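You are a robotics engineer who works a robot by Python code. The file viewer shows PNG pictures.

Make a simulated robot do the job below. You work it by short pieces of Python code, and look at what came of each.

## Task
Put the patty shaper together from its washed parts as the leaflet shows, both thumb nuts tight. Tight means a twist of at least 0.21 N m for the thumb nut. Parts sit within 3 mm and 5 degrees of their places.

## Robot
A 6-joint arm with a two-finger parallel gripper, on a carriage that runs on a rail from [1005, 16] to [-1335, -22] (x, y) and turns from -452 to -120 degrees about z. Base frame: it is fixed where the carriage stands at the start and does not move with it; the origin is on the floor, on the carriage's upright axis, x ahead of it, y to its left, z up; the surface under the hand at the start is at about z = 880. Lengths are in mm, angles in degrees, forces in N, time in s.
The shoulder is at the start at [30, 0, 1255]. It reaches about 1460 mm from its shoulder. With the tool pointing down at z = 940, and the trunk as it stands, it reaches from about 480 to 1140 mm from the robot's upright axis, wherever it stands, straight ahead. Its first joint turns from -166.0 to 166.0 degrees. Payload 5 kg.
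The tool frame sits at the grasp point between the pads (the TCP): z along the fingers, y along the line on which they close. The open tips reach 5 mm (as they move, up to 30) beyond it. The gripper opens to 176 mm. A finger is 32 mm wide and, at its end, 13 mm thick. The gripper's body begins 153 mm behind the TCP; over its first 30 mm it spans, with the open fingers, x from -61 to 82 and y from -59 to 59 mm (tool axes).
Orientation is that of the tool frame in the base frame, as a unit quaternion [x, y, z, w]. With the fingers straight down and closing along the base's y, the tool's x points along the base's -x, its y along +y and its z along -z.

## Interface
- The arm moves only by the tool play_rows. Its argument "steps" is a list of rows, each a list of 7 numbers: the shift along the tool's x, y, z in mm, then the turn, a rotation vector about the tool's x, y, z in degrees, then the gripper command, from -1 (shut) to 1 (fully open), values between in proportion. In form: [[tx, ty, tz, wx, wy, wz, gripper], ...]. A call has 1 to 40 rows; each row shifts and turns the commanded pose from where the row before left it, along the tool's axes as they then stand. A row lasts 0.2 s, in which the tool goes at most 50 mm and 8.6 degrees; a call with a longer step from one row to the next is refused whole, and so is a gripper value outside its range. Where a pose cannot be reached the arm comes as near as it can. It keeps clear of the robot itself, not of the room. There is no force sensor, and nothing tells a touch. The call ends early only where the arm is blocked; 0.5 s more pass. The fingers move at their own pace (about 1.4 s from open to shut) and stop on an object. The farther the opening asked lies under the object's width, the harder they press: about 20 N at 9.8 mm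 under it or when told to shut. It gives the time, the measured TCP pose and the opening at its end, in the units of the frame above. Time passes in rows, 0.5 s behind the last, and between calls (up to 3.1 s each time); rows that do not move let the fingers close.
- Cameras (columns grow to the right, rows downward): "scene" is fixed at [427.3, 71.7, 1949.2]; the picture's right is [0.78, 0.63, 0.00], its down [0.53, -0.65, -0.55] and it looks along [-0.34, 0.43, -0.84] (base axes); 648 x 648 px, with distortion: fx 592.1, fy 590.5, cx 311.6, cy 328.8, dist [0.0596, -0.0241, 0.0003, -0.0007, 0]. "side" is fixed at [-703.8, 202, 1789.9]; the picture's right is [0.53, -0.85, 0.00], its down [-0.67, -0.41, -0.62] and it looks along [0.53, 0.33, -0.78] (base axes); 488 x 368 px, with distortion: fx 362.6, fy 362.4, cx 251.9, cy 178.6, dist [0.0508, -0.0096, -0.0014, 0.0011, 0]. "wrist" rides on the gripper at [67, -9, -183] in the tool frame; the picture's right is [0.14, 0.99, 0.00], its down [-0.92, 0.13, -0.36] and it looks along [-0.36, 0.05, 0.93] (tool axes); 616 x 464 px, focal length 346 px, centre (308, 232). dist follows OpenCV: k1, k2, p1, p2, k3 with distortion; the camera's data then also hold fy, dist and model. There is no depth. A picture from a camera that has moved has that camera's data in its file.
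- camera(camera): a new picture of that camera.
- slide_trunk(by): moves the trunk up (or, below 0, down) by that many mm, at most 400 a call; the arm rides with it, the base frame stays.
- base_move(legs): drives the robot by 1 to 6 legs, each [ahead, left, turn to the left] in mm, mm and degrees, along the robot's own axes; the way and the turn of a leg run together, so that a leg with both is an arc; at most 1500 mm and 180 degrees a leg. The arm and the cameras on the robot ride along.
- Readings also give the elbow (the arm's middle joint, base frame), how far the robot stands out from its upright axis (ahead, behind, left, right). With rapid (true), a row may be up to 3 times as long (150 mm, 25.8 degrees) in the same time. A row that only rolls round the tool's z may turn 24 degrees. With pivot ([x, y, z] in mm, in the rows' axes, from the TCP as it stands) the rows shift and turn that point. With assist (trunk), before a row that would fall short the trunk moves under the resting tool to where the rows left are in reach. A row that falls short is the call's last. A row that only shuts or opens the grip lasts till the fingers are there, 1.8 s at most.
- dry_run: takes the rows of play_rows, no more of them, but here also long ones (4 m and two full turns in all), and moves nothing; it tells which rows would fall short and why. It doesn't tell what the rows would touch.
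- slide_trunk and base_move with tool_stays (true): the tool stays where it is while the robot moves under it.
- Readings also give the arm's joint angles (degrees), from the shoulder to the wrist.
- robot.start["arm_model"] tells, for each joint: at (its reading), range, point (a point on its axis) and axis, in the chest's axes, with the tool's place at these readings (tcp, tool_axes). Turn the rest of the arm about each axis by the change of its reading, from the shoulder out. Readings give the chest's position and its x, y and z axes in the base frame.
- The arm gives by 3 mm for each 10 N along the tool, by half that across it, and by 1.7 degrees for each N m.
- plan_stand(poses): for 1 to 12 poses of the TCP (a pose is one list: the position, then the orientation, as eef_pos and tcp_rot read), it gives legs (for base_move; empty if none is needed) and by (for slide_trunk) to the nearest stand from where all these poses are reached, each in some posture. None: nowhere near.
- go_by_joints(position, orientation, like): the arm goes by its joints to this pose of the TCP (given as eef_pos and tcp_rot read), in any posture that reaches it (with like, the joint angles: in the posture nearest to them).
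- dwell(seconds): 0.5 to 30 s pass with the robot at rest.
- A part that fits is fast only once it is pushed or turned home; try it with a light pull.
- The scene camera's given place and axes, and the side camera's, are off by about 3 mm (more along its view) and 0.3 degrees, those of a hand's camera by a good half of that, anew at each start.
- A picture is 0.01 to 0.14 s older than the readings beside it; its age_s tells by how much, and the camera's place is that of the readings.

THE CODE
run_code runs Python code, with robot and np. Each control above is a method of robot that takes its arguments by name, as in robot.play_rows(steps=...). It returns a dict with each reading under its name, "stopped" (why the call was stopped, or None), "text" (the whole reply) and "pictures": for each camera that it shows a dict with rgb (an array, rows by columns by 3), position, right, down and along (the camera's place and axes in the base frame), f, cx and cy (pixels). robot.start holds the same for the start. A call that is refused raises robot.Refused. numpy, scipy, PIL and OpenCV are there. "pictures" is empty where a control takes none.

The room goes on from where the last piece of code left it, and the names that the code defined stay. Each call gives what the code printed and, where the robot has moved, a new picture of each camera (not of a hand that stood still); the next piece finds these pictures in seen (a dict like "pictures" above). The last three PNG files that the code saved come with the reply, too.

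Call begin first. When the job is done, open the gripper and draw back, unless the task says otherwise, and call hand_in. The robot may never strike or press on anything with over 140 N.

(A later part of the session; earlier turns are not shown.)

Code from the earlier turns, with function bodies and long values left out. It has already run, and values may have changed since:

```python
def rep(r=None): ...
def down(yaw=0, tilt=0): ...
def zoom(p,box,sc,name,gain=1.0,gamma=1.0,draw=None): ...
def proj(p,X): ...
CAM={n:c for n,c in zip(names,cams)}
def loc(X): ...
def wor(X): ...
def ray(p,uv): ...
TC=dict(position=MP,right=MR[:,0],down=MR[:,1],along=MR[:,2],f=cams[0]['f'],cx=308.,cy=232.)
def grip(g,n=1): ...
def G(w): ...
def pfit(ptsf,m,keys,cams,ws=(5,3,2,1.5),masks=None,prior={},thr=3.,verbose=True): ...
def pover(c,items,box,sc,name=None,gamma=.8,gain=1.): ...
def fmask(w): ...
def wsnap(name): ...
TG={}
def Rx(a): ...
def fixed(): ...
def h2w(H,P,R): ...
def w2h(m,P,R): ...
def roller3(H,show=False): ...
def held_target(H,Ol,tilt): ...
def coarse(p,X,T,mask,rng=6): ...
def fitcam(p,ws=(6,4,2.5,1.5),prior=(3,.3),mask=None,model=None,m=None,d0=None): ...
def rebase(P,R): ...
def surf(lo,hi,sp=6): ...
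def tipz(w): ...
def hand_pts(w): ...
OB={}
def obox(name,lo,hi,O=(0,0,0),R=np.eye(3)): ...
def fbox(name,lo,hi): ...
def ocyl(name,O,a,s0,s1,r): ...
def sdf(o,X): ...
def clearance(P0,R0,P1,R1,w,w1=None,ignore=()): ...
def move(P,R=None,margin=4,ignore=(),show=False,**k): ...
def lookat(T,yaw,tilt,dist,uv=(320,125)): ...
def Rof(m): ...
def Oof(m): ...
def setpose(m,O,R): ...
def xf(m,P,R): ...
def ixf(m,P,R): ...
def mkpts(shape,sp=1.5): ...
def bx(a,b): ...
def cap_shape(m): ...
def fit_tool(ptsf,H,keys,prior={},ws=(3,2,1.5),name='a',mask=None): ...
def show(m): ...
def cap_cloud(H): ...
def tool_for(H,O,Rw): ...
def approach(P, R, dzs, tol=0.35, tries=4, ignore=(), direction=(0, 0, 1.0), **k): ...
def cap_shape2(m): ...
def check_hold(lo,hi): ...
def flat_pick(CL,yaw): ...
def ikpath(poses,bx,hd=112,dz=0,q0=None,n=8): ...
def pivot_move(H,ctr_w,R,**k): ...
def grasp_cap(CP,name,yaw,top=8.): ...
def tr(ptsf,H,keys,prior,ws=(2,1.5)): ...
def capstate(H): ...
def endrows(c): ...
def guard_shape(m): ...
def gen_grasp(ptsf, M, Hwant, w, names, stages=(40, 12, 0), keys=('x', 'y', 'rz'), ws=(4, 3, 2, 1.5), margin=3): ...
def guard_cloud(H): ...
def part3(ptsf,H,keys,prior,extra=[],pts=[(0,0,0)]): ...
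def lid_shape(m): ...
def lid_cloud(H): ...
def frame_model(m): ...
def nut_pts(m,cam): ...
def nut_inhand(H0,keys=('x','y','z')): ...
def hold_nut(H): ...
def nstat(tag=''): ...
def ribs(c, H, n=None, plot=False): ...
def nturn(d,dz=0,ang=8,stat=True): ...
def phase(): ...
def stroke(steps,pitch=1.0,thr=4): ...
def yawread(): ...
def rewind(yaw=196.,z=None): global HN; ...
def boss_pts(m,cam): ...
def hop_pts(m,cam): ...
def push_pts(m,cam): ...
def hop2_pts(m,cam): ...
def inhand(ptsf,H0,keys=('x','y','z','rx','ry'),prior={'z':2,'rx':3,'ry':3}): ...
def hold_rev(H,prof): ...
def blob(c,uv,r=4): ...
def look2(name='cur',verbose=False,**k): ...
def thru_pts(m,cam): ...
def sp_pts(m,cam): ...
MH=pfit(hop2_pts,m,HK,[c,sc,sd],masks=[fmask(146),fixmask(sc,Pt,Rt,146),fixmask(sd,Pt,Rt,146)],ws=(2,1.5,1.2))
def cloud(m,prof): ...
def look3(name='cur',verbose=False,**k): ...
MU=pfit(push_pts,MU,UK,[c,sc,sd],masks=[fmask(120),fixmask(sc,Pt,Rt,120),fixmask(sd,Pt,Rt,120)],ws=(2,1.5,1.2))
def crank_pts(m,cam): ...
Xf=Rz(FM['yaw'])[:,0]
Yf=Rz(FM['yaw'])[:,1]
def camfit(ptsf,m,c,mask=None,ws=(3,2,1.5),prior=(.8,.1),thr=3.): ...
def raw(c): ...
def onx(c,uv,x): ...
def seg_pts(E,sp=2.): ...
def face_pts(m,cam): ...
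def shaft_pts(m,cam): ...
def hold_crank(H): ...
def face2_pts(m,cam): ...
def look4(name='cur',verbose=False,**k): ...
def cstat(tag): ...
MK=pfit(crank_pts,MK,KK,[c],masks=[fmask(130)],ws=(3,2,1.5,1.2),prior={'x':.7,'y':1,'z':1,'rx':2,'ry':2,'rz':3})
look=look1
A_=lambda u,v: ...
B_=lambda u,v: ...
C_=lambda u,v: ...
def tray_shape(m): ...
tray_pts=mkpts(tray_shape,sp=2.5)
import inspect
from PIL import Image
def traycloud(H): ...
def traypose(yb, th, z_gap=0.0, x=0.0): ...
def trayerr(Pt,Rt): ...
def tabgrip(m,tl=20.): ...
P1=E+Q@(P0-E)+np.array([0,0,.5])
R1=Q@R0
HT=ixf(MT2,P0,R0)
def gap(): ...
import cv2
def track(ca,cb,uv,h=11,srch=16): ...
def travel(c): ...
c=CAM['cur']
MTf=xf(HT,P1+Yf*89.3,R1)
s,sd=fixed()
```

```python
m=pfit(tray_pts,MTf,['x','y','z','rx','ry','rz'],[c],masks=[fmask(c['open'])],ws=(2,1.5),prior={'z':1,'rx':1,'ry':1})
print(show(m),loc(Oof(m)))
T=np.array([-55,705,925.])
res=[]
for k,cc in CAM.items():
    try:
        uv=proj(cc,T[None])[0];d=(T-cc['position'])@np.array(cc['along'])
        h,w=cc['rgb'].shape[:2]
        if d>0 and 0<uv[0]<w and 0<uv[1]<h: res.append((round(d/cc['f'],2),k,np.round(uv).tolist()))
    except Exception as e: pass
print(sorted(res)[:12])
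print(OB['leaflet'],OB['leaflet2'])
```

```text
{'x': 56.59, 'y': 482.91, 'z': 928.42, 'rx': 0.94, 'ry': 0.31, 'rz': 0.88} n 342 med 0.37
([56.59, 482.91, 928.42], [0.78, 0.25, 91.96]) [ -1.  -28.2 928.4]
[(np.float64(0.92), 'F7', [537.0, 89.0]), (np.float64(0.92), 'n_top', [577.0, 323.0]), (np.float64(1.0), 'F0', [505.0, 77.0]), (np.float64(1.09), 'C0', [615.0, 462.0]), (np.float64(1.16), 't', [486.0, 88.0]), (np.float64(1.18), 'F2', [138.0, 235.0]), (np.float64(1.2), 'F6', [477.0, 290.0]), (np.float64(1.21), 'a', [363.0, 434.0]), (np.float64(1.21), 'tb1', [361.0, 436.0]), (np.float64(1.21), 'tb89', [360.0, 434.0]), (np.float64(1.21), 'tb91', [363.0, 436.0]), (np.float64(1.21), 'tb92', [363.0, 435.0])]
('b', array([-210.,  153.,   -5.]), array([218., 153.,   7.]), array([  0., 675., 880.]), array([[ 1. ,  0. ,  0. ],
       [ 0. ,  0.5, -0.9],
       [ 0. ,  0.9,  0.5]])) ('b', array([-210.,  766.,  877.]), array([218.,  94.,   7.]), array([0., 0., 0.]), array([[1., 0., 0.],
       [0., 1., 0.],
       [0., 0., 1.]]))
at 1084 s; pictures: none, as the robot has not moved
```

```python
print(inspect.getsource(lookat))
c7=CAM['F7'];zoom(c7,np.array([440,10,616,170]),6,'o.png',gamma=.8)
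OB['tray']=None;del OB['tray']
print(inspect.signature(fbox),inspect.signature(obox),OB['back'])
```

```text
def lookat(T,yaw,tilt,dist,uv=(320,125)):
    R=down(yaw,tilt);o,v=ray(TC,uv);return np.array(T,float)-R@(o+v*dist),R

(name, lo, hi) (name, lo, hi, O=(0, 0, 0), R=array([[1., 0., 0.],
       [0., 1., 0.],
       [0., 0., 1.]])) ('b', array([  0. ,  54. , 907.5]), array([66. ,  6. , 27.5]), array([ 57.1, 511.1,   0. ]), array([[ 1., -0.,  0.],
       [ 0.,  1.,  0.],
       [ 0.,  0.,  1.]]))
at 1084 s; pictures: o.png
```

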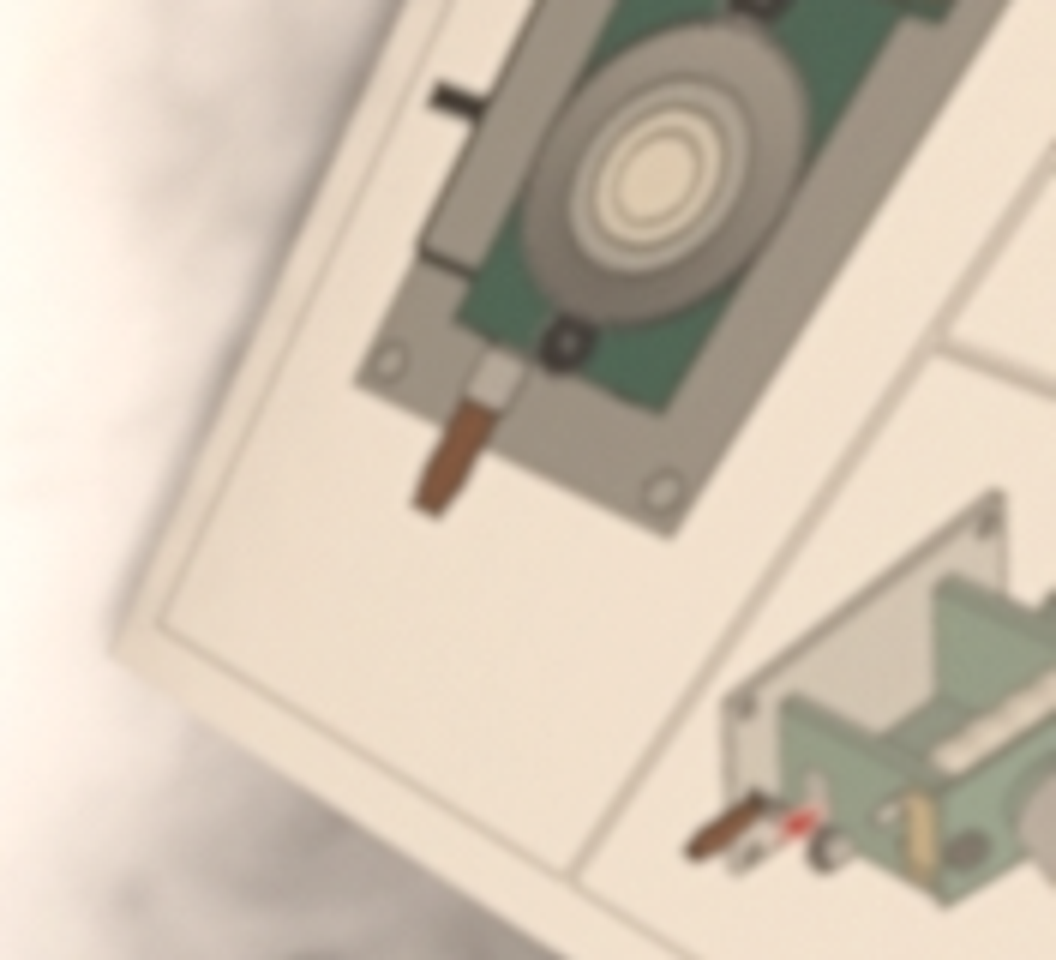

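```python
fbox('tray',[-64,-100,891],[64,51,927]);fbox('traytab',[-6,-129,900],[6,-100,924])
print('tray' in OB)
# leaflet plane
Lp=np.array([0,675,880.]);Lu=OB['leaflet'][4][:,1];Ln=OB['leaflet'][4][:,2]
def onleaf(c,uv):
    o,v=ray(c,uv);return o+v*((Lp-o)@Ln)/(v@Ln)
Tc=onleaf(c7,(440+655/6,10+180/6));print(Tc,onleaf(c7,(440+440/6,10+95/6)))
cands=[]
def seg_clear(A,B):
    Y=A+(B-A)*np.linspace(0,.9,30)[:,None]
    return min(sdf(o,Y).min() for k,o in OB.items() if not k.startswith(('leaflet','table')))
for yaw in (20,35,50,65,80):
  for tilt in (15,25,35,45):
    for dist in (200,230,260,290):
      for uv in ((320,100),):
        P,R=lookat(Tc,yaw,tilt,dist,uv)
        cl=clearance(P,R,P,R,176.)
        if cl and cl[0][0]<25: continue
        C=P+R@TC['position'];v=(C-Tc)/np.linalg.norm(C-Tc)
        if seg_clear(C,Tc)<25: continue
        cands.append((round(dist/ (v@Ln)),yaw,tilt,dist,round(float(v@Ln),2),cl[0],np.round(P).tolist()))
for x in sorted(cands)[:10]: print(x)
```

```text
True
[-93.3 695.  919.5] [-93.6 676.9 883.8]
at 1084 s; pictures: none, as the robot has not moved
```

```python
cands=[]
for yaw in (0,20,40,60,90,120,140,160):
  for tilt in (0,15,30,45):
    for dist in (230,270,320,370):
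      for uv in ((320,60),(320,130),(320,290)):
        P,R=lookat(Tc,yaw,tilt,dist,uv)
        cl=clearance(P,R,P,R,176.)
        if cl and cl[0][0]<22: continue
        C=P+R@TC['position'];v=(C-Tc)/np.linalg.norm(C-Tc)
        if min(seg_clear(C,Tc),seg_clear(C,Tc+np.array([0,-18,-30.])))<18: continue
        cands.append((round(dist/max(.05,v@Ln)),yaw,tilt,dist,uv,round(float(v@Ln),2),cl[:1],np.round(P).tolist()))
for x in sorted(cands)[:16]: print(x)
```

```text
(376, 60, 45, 320, (320, 60), 0.85, [(36.7, 'lid')], [-109.0, 672.0, 1084.0])
(403, 40, 15, 320, (320, 290), 0.79, [(30.5, 'leaflet')], [-165.0, 602.0, 983.0])
(405, 40, 30, 320, (320, 290), 0.79, [(25.5, 'leaflet')], [-175.0, 594.0, 951.0])
(409, 90, 30, 320, (320, 60), 0.78, [(45.8, 'leaflet')], [-96.0, 711.0, 1085.0])
(435, 60, 45, 370, (320, 60), 0.85, [(43.7, 'hopper')], [-124.0, 644.0, 1122.0])
(442, 90, 15, 320, (320, 130), 0.72, [(42.5, 'leaflet')], [-87.0, 700.0, 1061.0])
(445, 60, 30, 370, (320, 130), 0.83, [(30.8, 'lid')], [-116.0, 639.0, 1099.0])
(466, 40, 15, 370, (320, 290), 0.79, [(58.9, 'guard2')], [-189.0, 575.0, 1018.0])
(468, 40, 30, 370, (320, 290), 0.79, [(65.0, 'leaflet')], [-204.0, 562.0, 976.0])
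(472, 90, 30, 370, (320, 60), 0.78, [(76.6, 'hopper')], [-95.0, 690.0, 1131.0])
(487, 40, 45, 370, (320, 130), 0.76, [(58.9, 'guard2')], [-168.0, 621.0, 1077.0])
(494, 40, 0, 370, (320, 290), 0.75, [(39.9, 'guard2')], [-165.0, 595.0, 1054.0])
(499, 60, 30, 370, (320, 60), 0.74, [(40.5, 'leaflet')], [-97.0, 691.0, 1131.0])
(502, 40, 45, 370, (320, 290), 0.74, [(34.3, 'table')], [-211.0, 557.0, 930.0])
(507, 120, 0, 370, (320, 290), 0.73, [(26.9, 'guard2')], [-7.0, 607.0, 1054.0])
(508, 40, 30, 370, (320, 130), 0.73, [(42.3, 'leaflet')], [-134.0, 650.0, 1099.0])
at 1084 s; pictures: none, as the robot has not moved
```

```python
def rect(c,sc=8):
    xs=np.arange(-165,-15,1/sc);ss=np.arange(100,-8,-1/sc)
    XX,SS=np.meshgrid(xs,ss);Pw=Lp+XX[...,None]*np.array([1,0,0.])+SS[...,None]*Lu
    uv=proj(c,Pw.reshape(-1,3)).reshape(*XX.shape,2).astype(np.float32)
    return cv2.remap(c['rgb'],uv[...,0]-.5,uv[...,1]-.5,cv2.INTER_CUBIC)
for k,fn in (('F7','r1.png'),('F0','r2.png'),('n_top','r3.png')):
    Image.fromarray(rect(CAM[k])).save(fn)
```

```text
at 1084 s; pictures: r1.png, r2.png, r3.png
```

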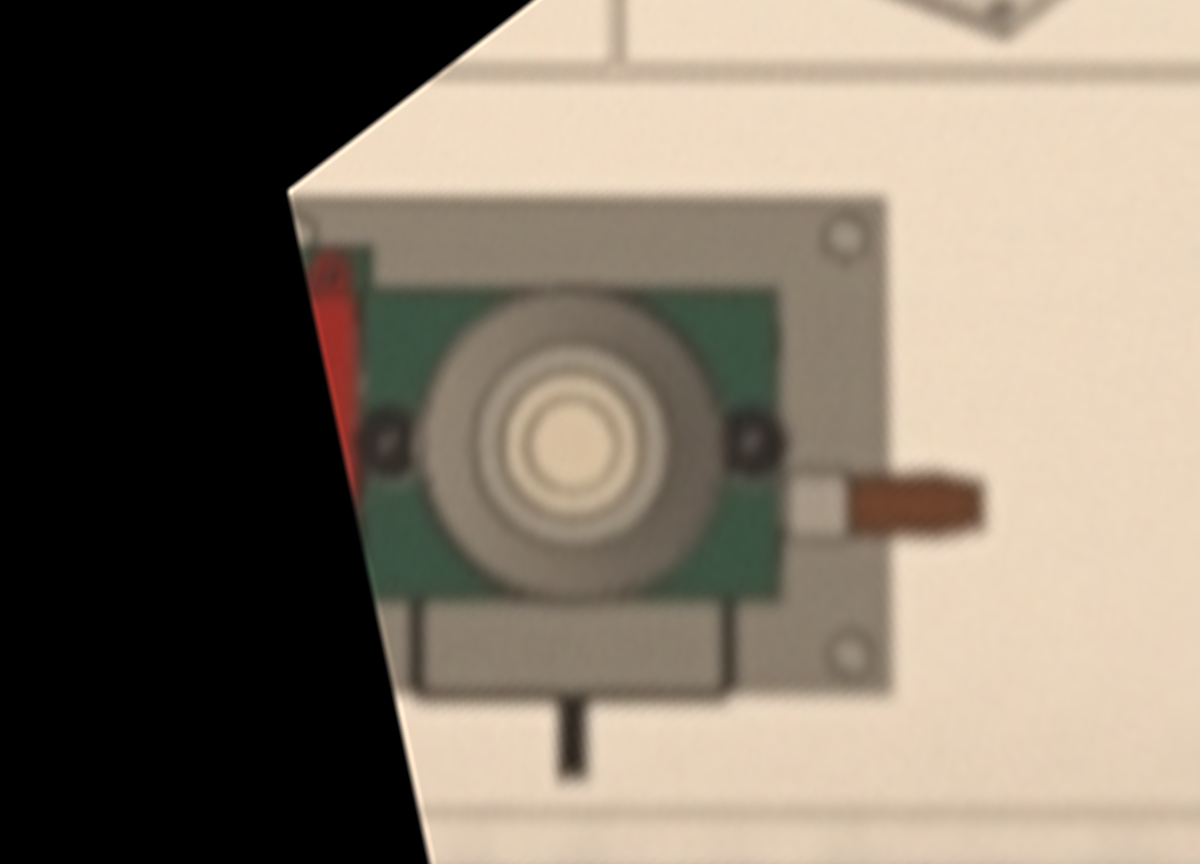

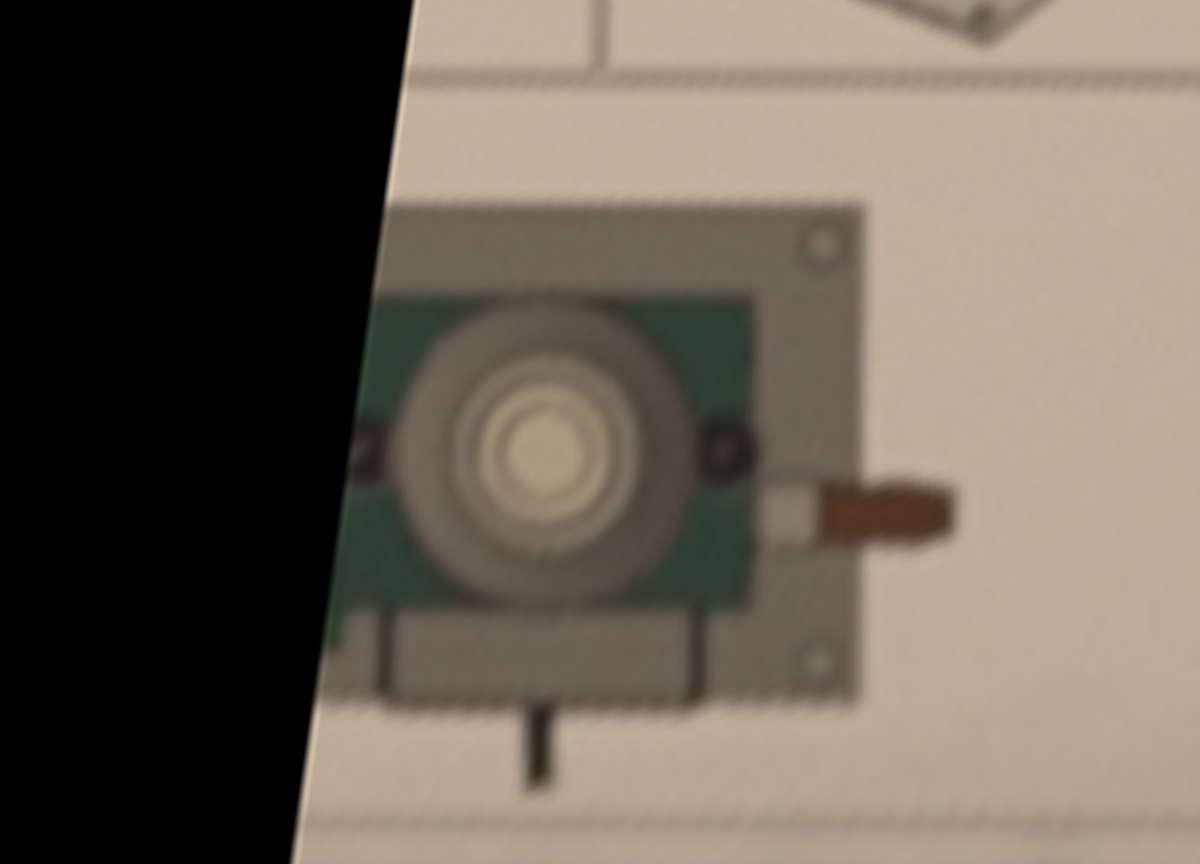

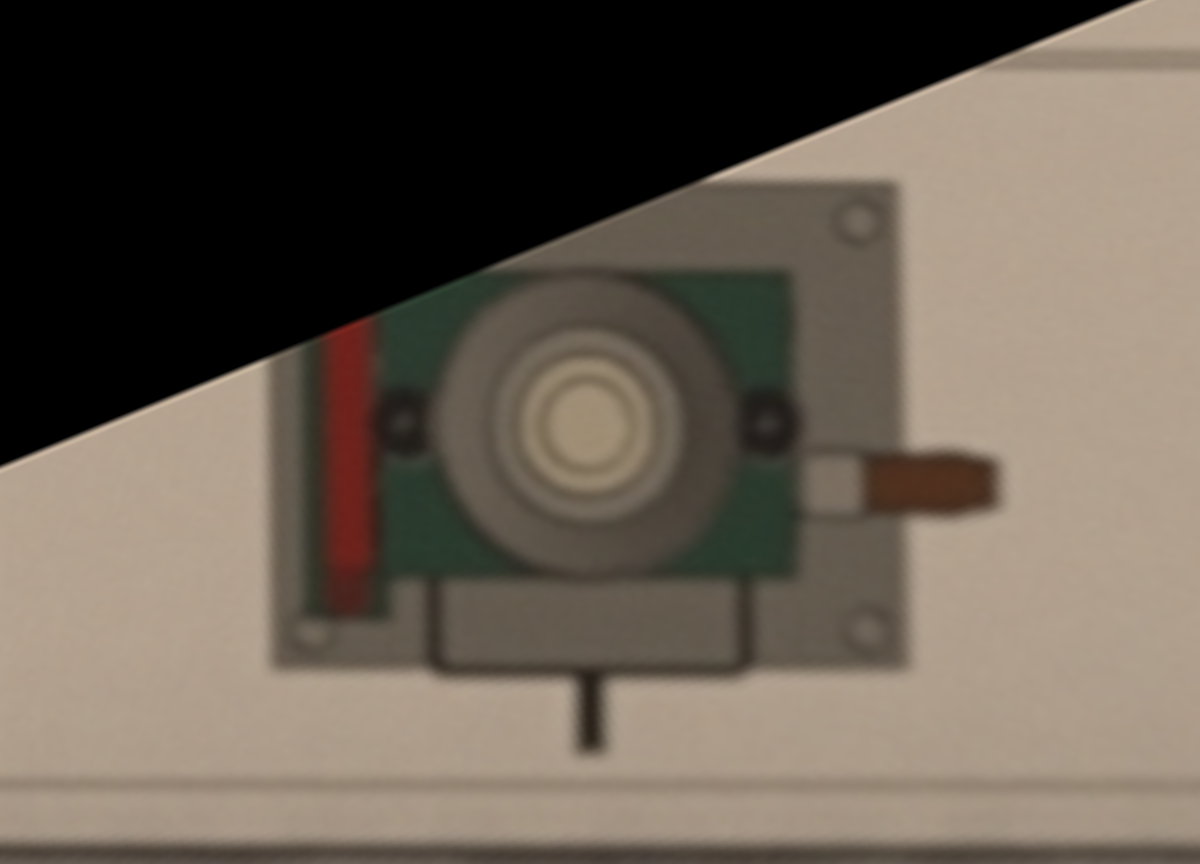

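```python
grip(1,2)
move(wor([-20,-250,1100]),down(91,38),step=25,ang=5,hold=1,show=True);rep()
Pt,Rt=look();c=CAM['cur']
im=zoom(c,np.array([130,170,490,440]),3,None,gamma=.6).rotate(180);im.save('o.png')
move(np.array([-200,270,1200.]),down(75,10),step=30,ang=5,hold=1,show=True);rep()
s,sd=fixed()
zoom(s,np.array([215,260,395,460]),6,'o2.png',gamma=.7)
pover(s,[(hop2_pts,MH),(push_pts,MU),(crank_pts,MK),(tray_pts,MTf)],np.array([215,260,395,460]),6,'o3.png',gamma=.7);
```

```text
clear []
t 1087.2 pos [  41.8  258.8 1101.2] cmd [  41.4  259.4 1100.6] drot [0.06, 0.1, 0.2] open 175.6 q [109.3, 36.6, 0.0, 113.6, 58.8, 46.1, -136.7] stop None
cur tool [40.98, 259.42, 1100.58] -cmd [-0.42, 0.07, -0.05] rot-cmd [-0.09, 0.09, 0.22] ([-0.02, -1.03, -0.87], 199, np.float64(0.19))
clear []
t 1090.3 pos [-199.7  267.3 1201.2] cmd [-200.1  268.5 1200.6] drot [-0.19, -0.05, 0.16] open 175.6 q [88.1, 10.7, 0.0, 133.6, 15.4, 30.0, -64.0] stop None
at 1090 s; pictures: scene, wrist, side, o.png, o2.png, o3.png
```

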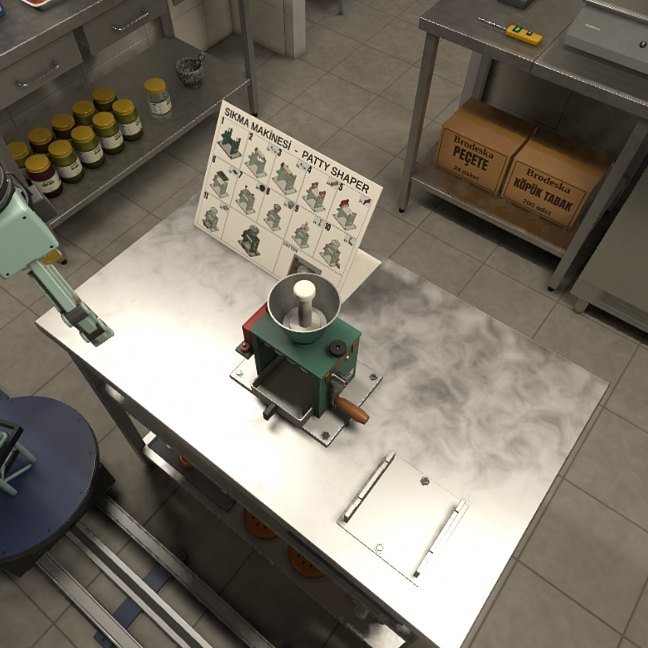

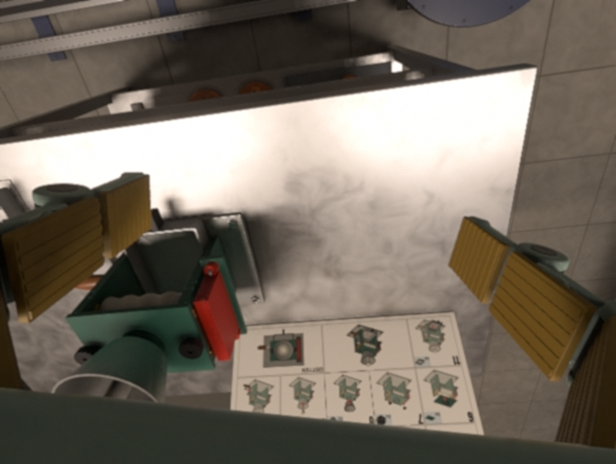

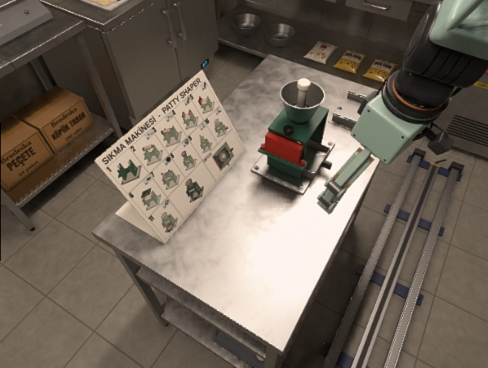

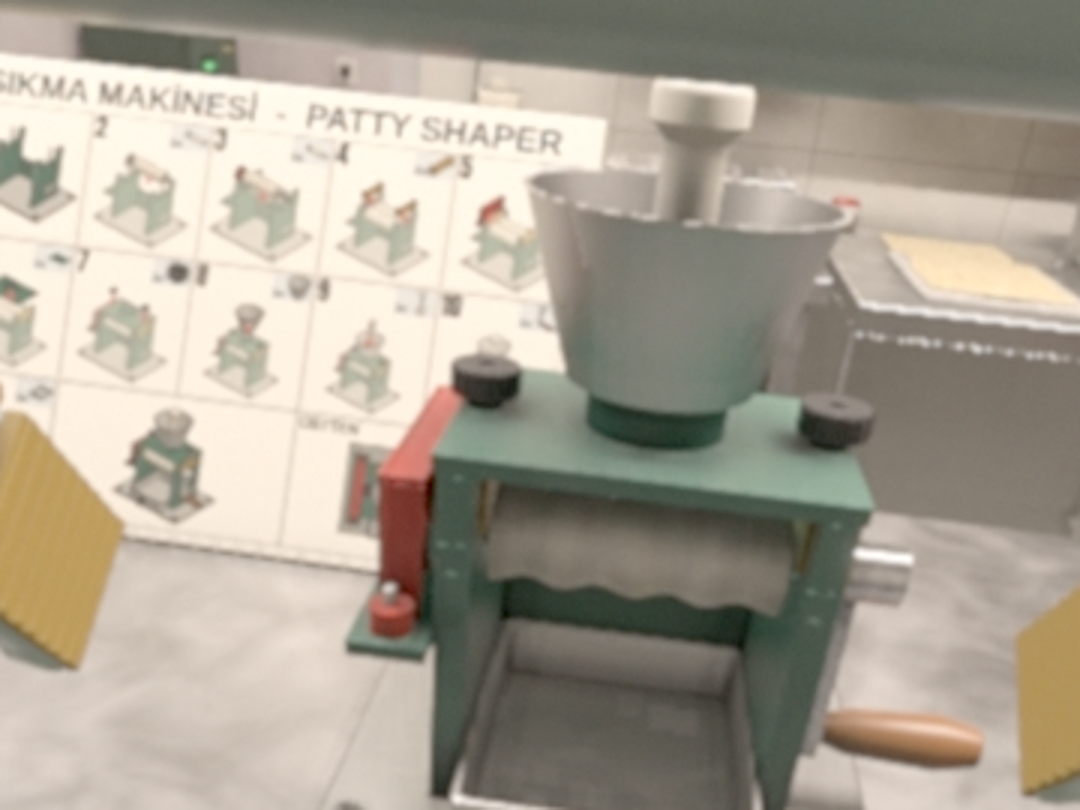

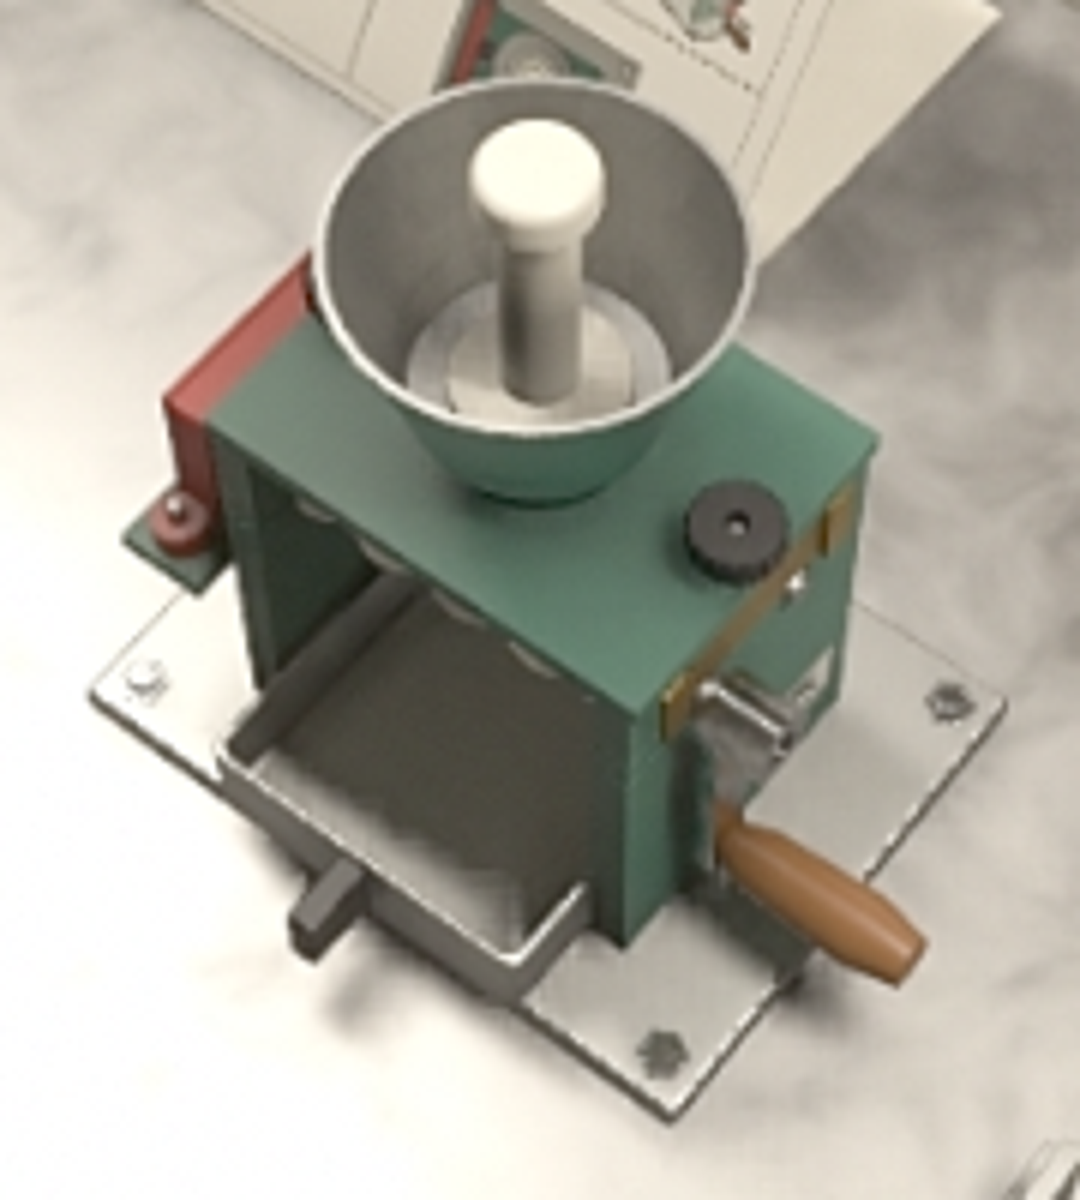

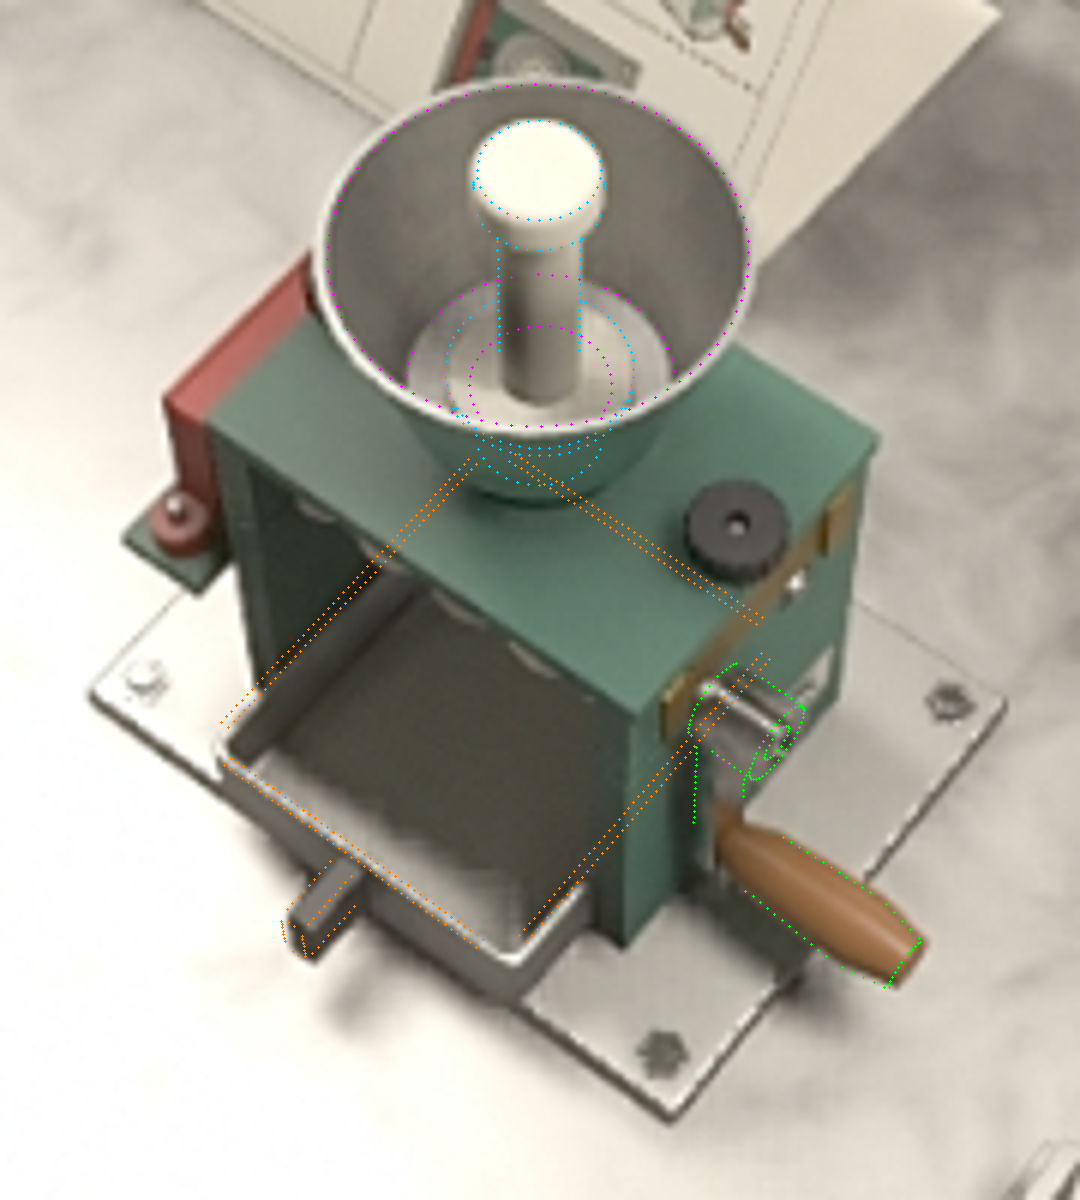

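```python
robot.dwell(seconds=3)
s2,sd2=fixed()
a=robot.start['pictures']['scene']['rgb'];b=s2['rgb']
Image.fromarray(np.hstack([a,b])).save('cmp.png')
a2=robot.start['pictures']['side']['rgb'];b2=sd2['rgb']
Image.fromarray(np.hstack([a2,b2])).resize((1464,552),Image.BICUBIC).save('cmp2.png')
d=np.abs(cv2.GaussianBlur(s['rgb'].astype(float),(5,5),1)-cv2.GaussianBlur(b.astype(float),(5,5),1)).max(2)
print('change on the machine over the wait',d[260:460,215:395].max())
```

```text
change on the machine over the wait 4.339846961411922
at 1093 s; pictures: scene, wrist, side, cmp.png, cmp2.png
```

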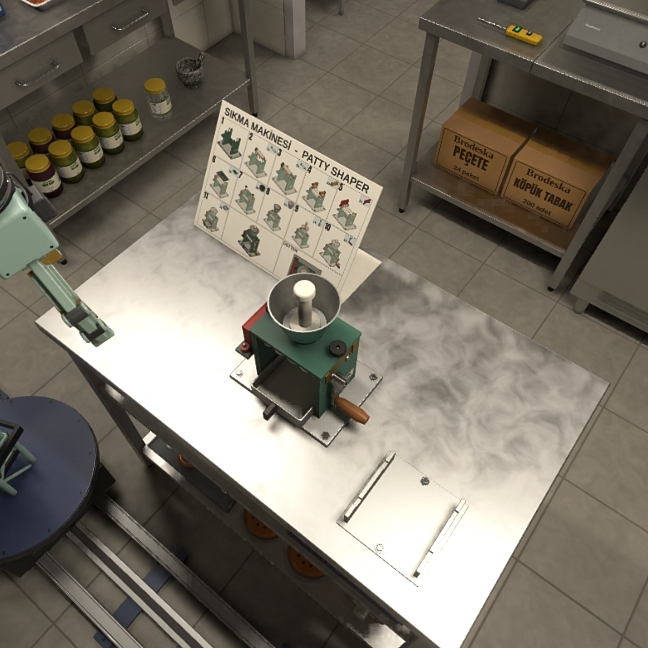

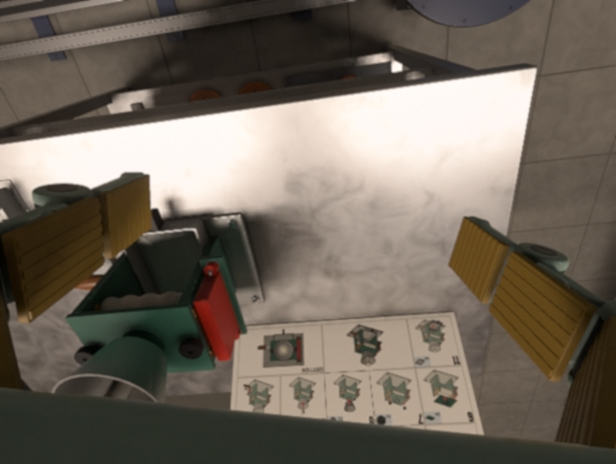

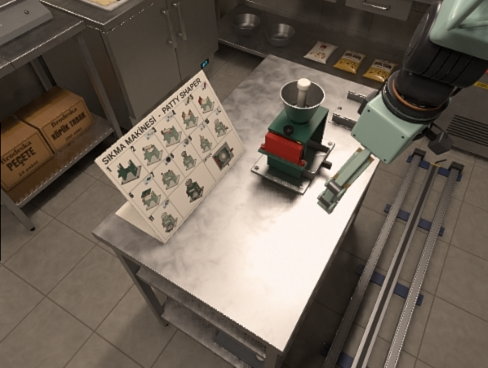

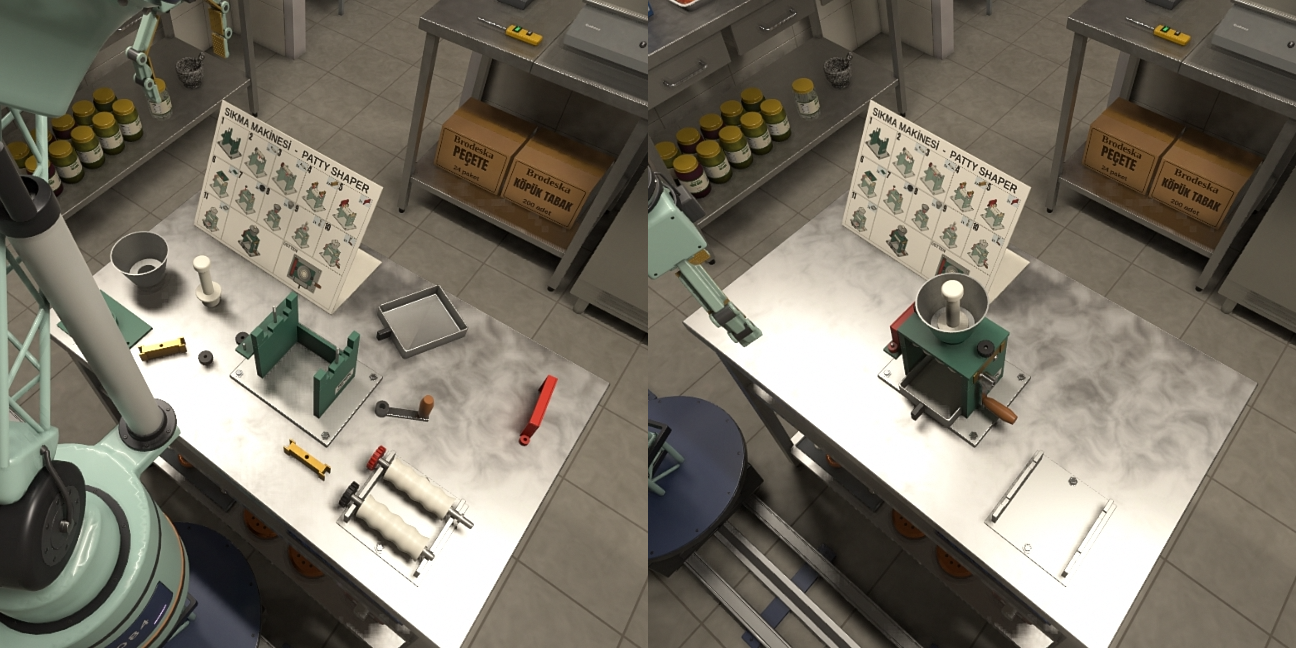

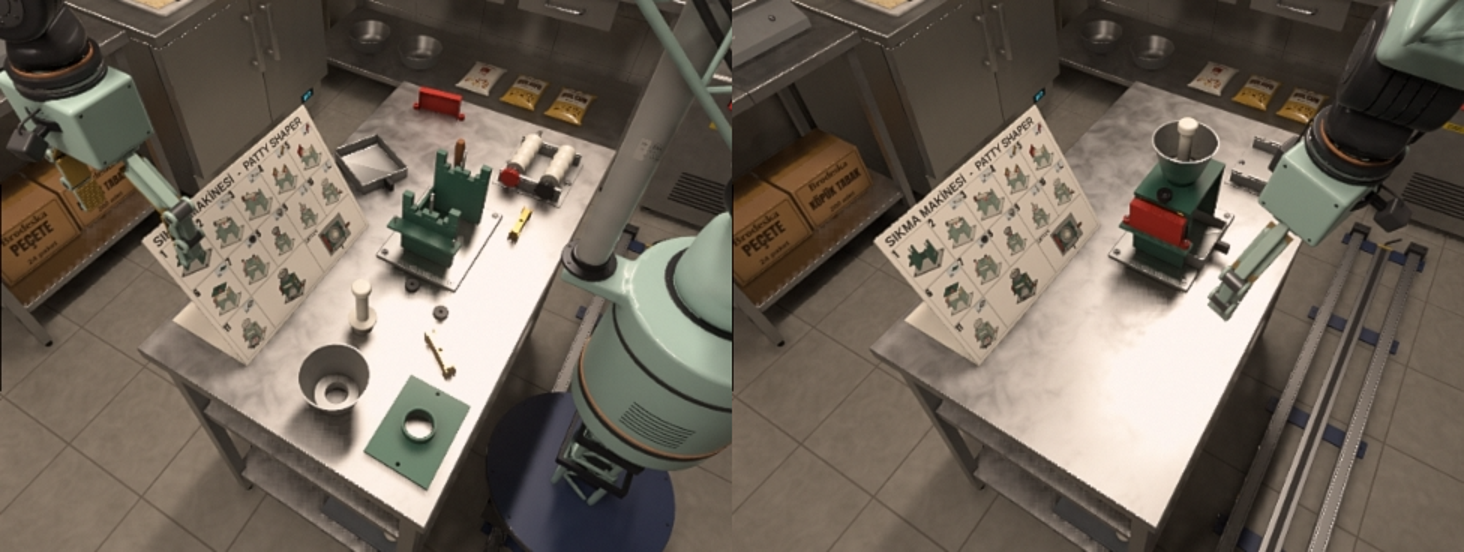

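Request:
hand_in()

```text
Handed in.
```

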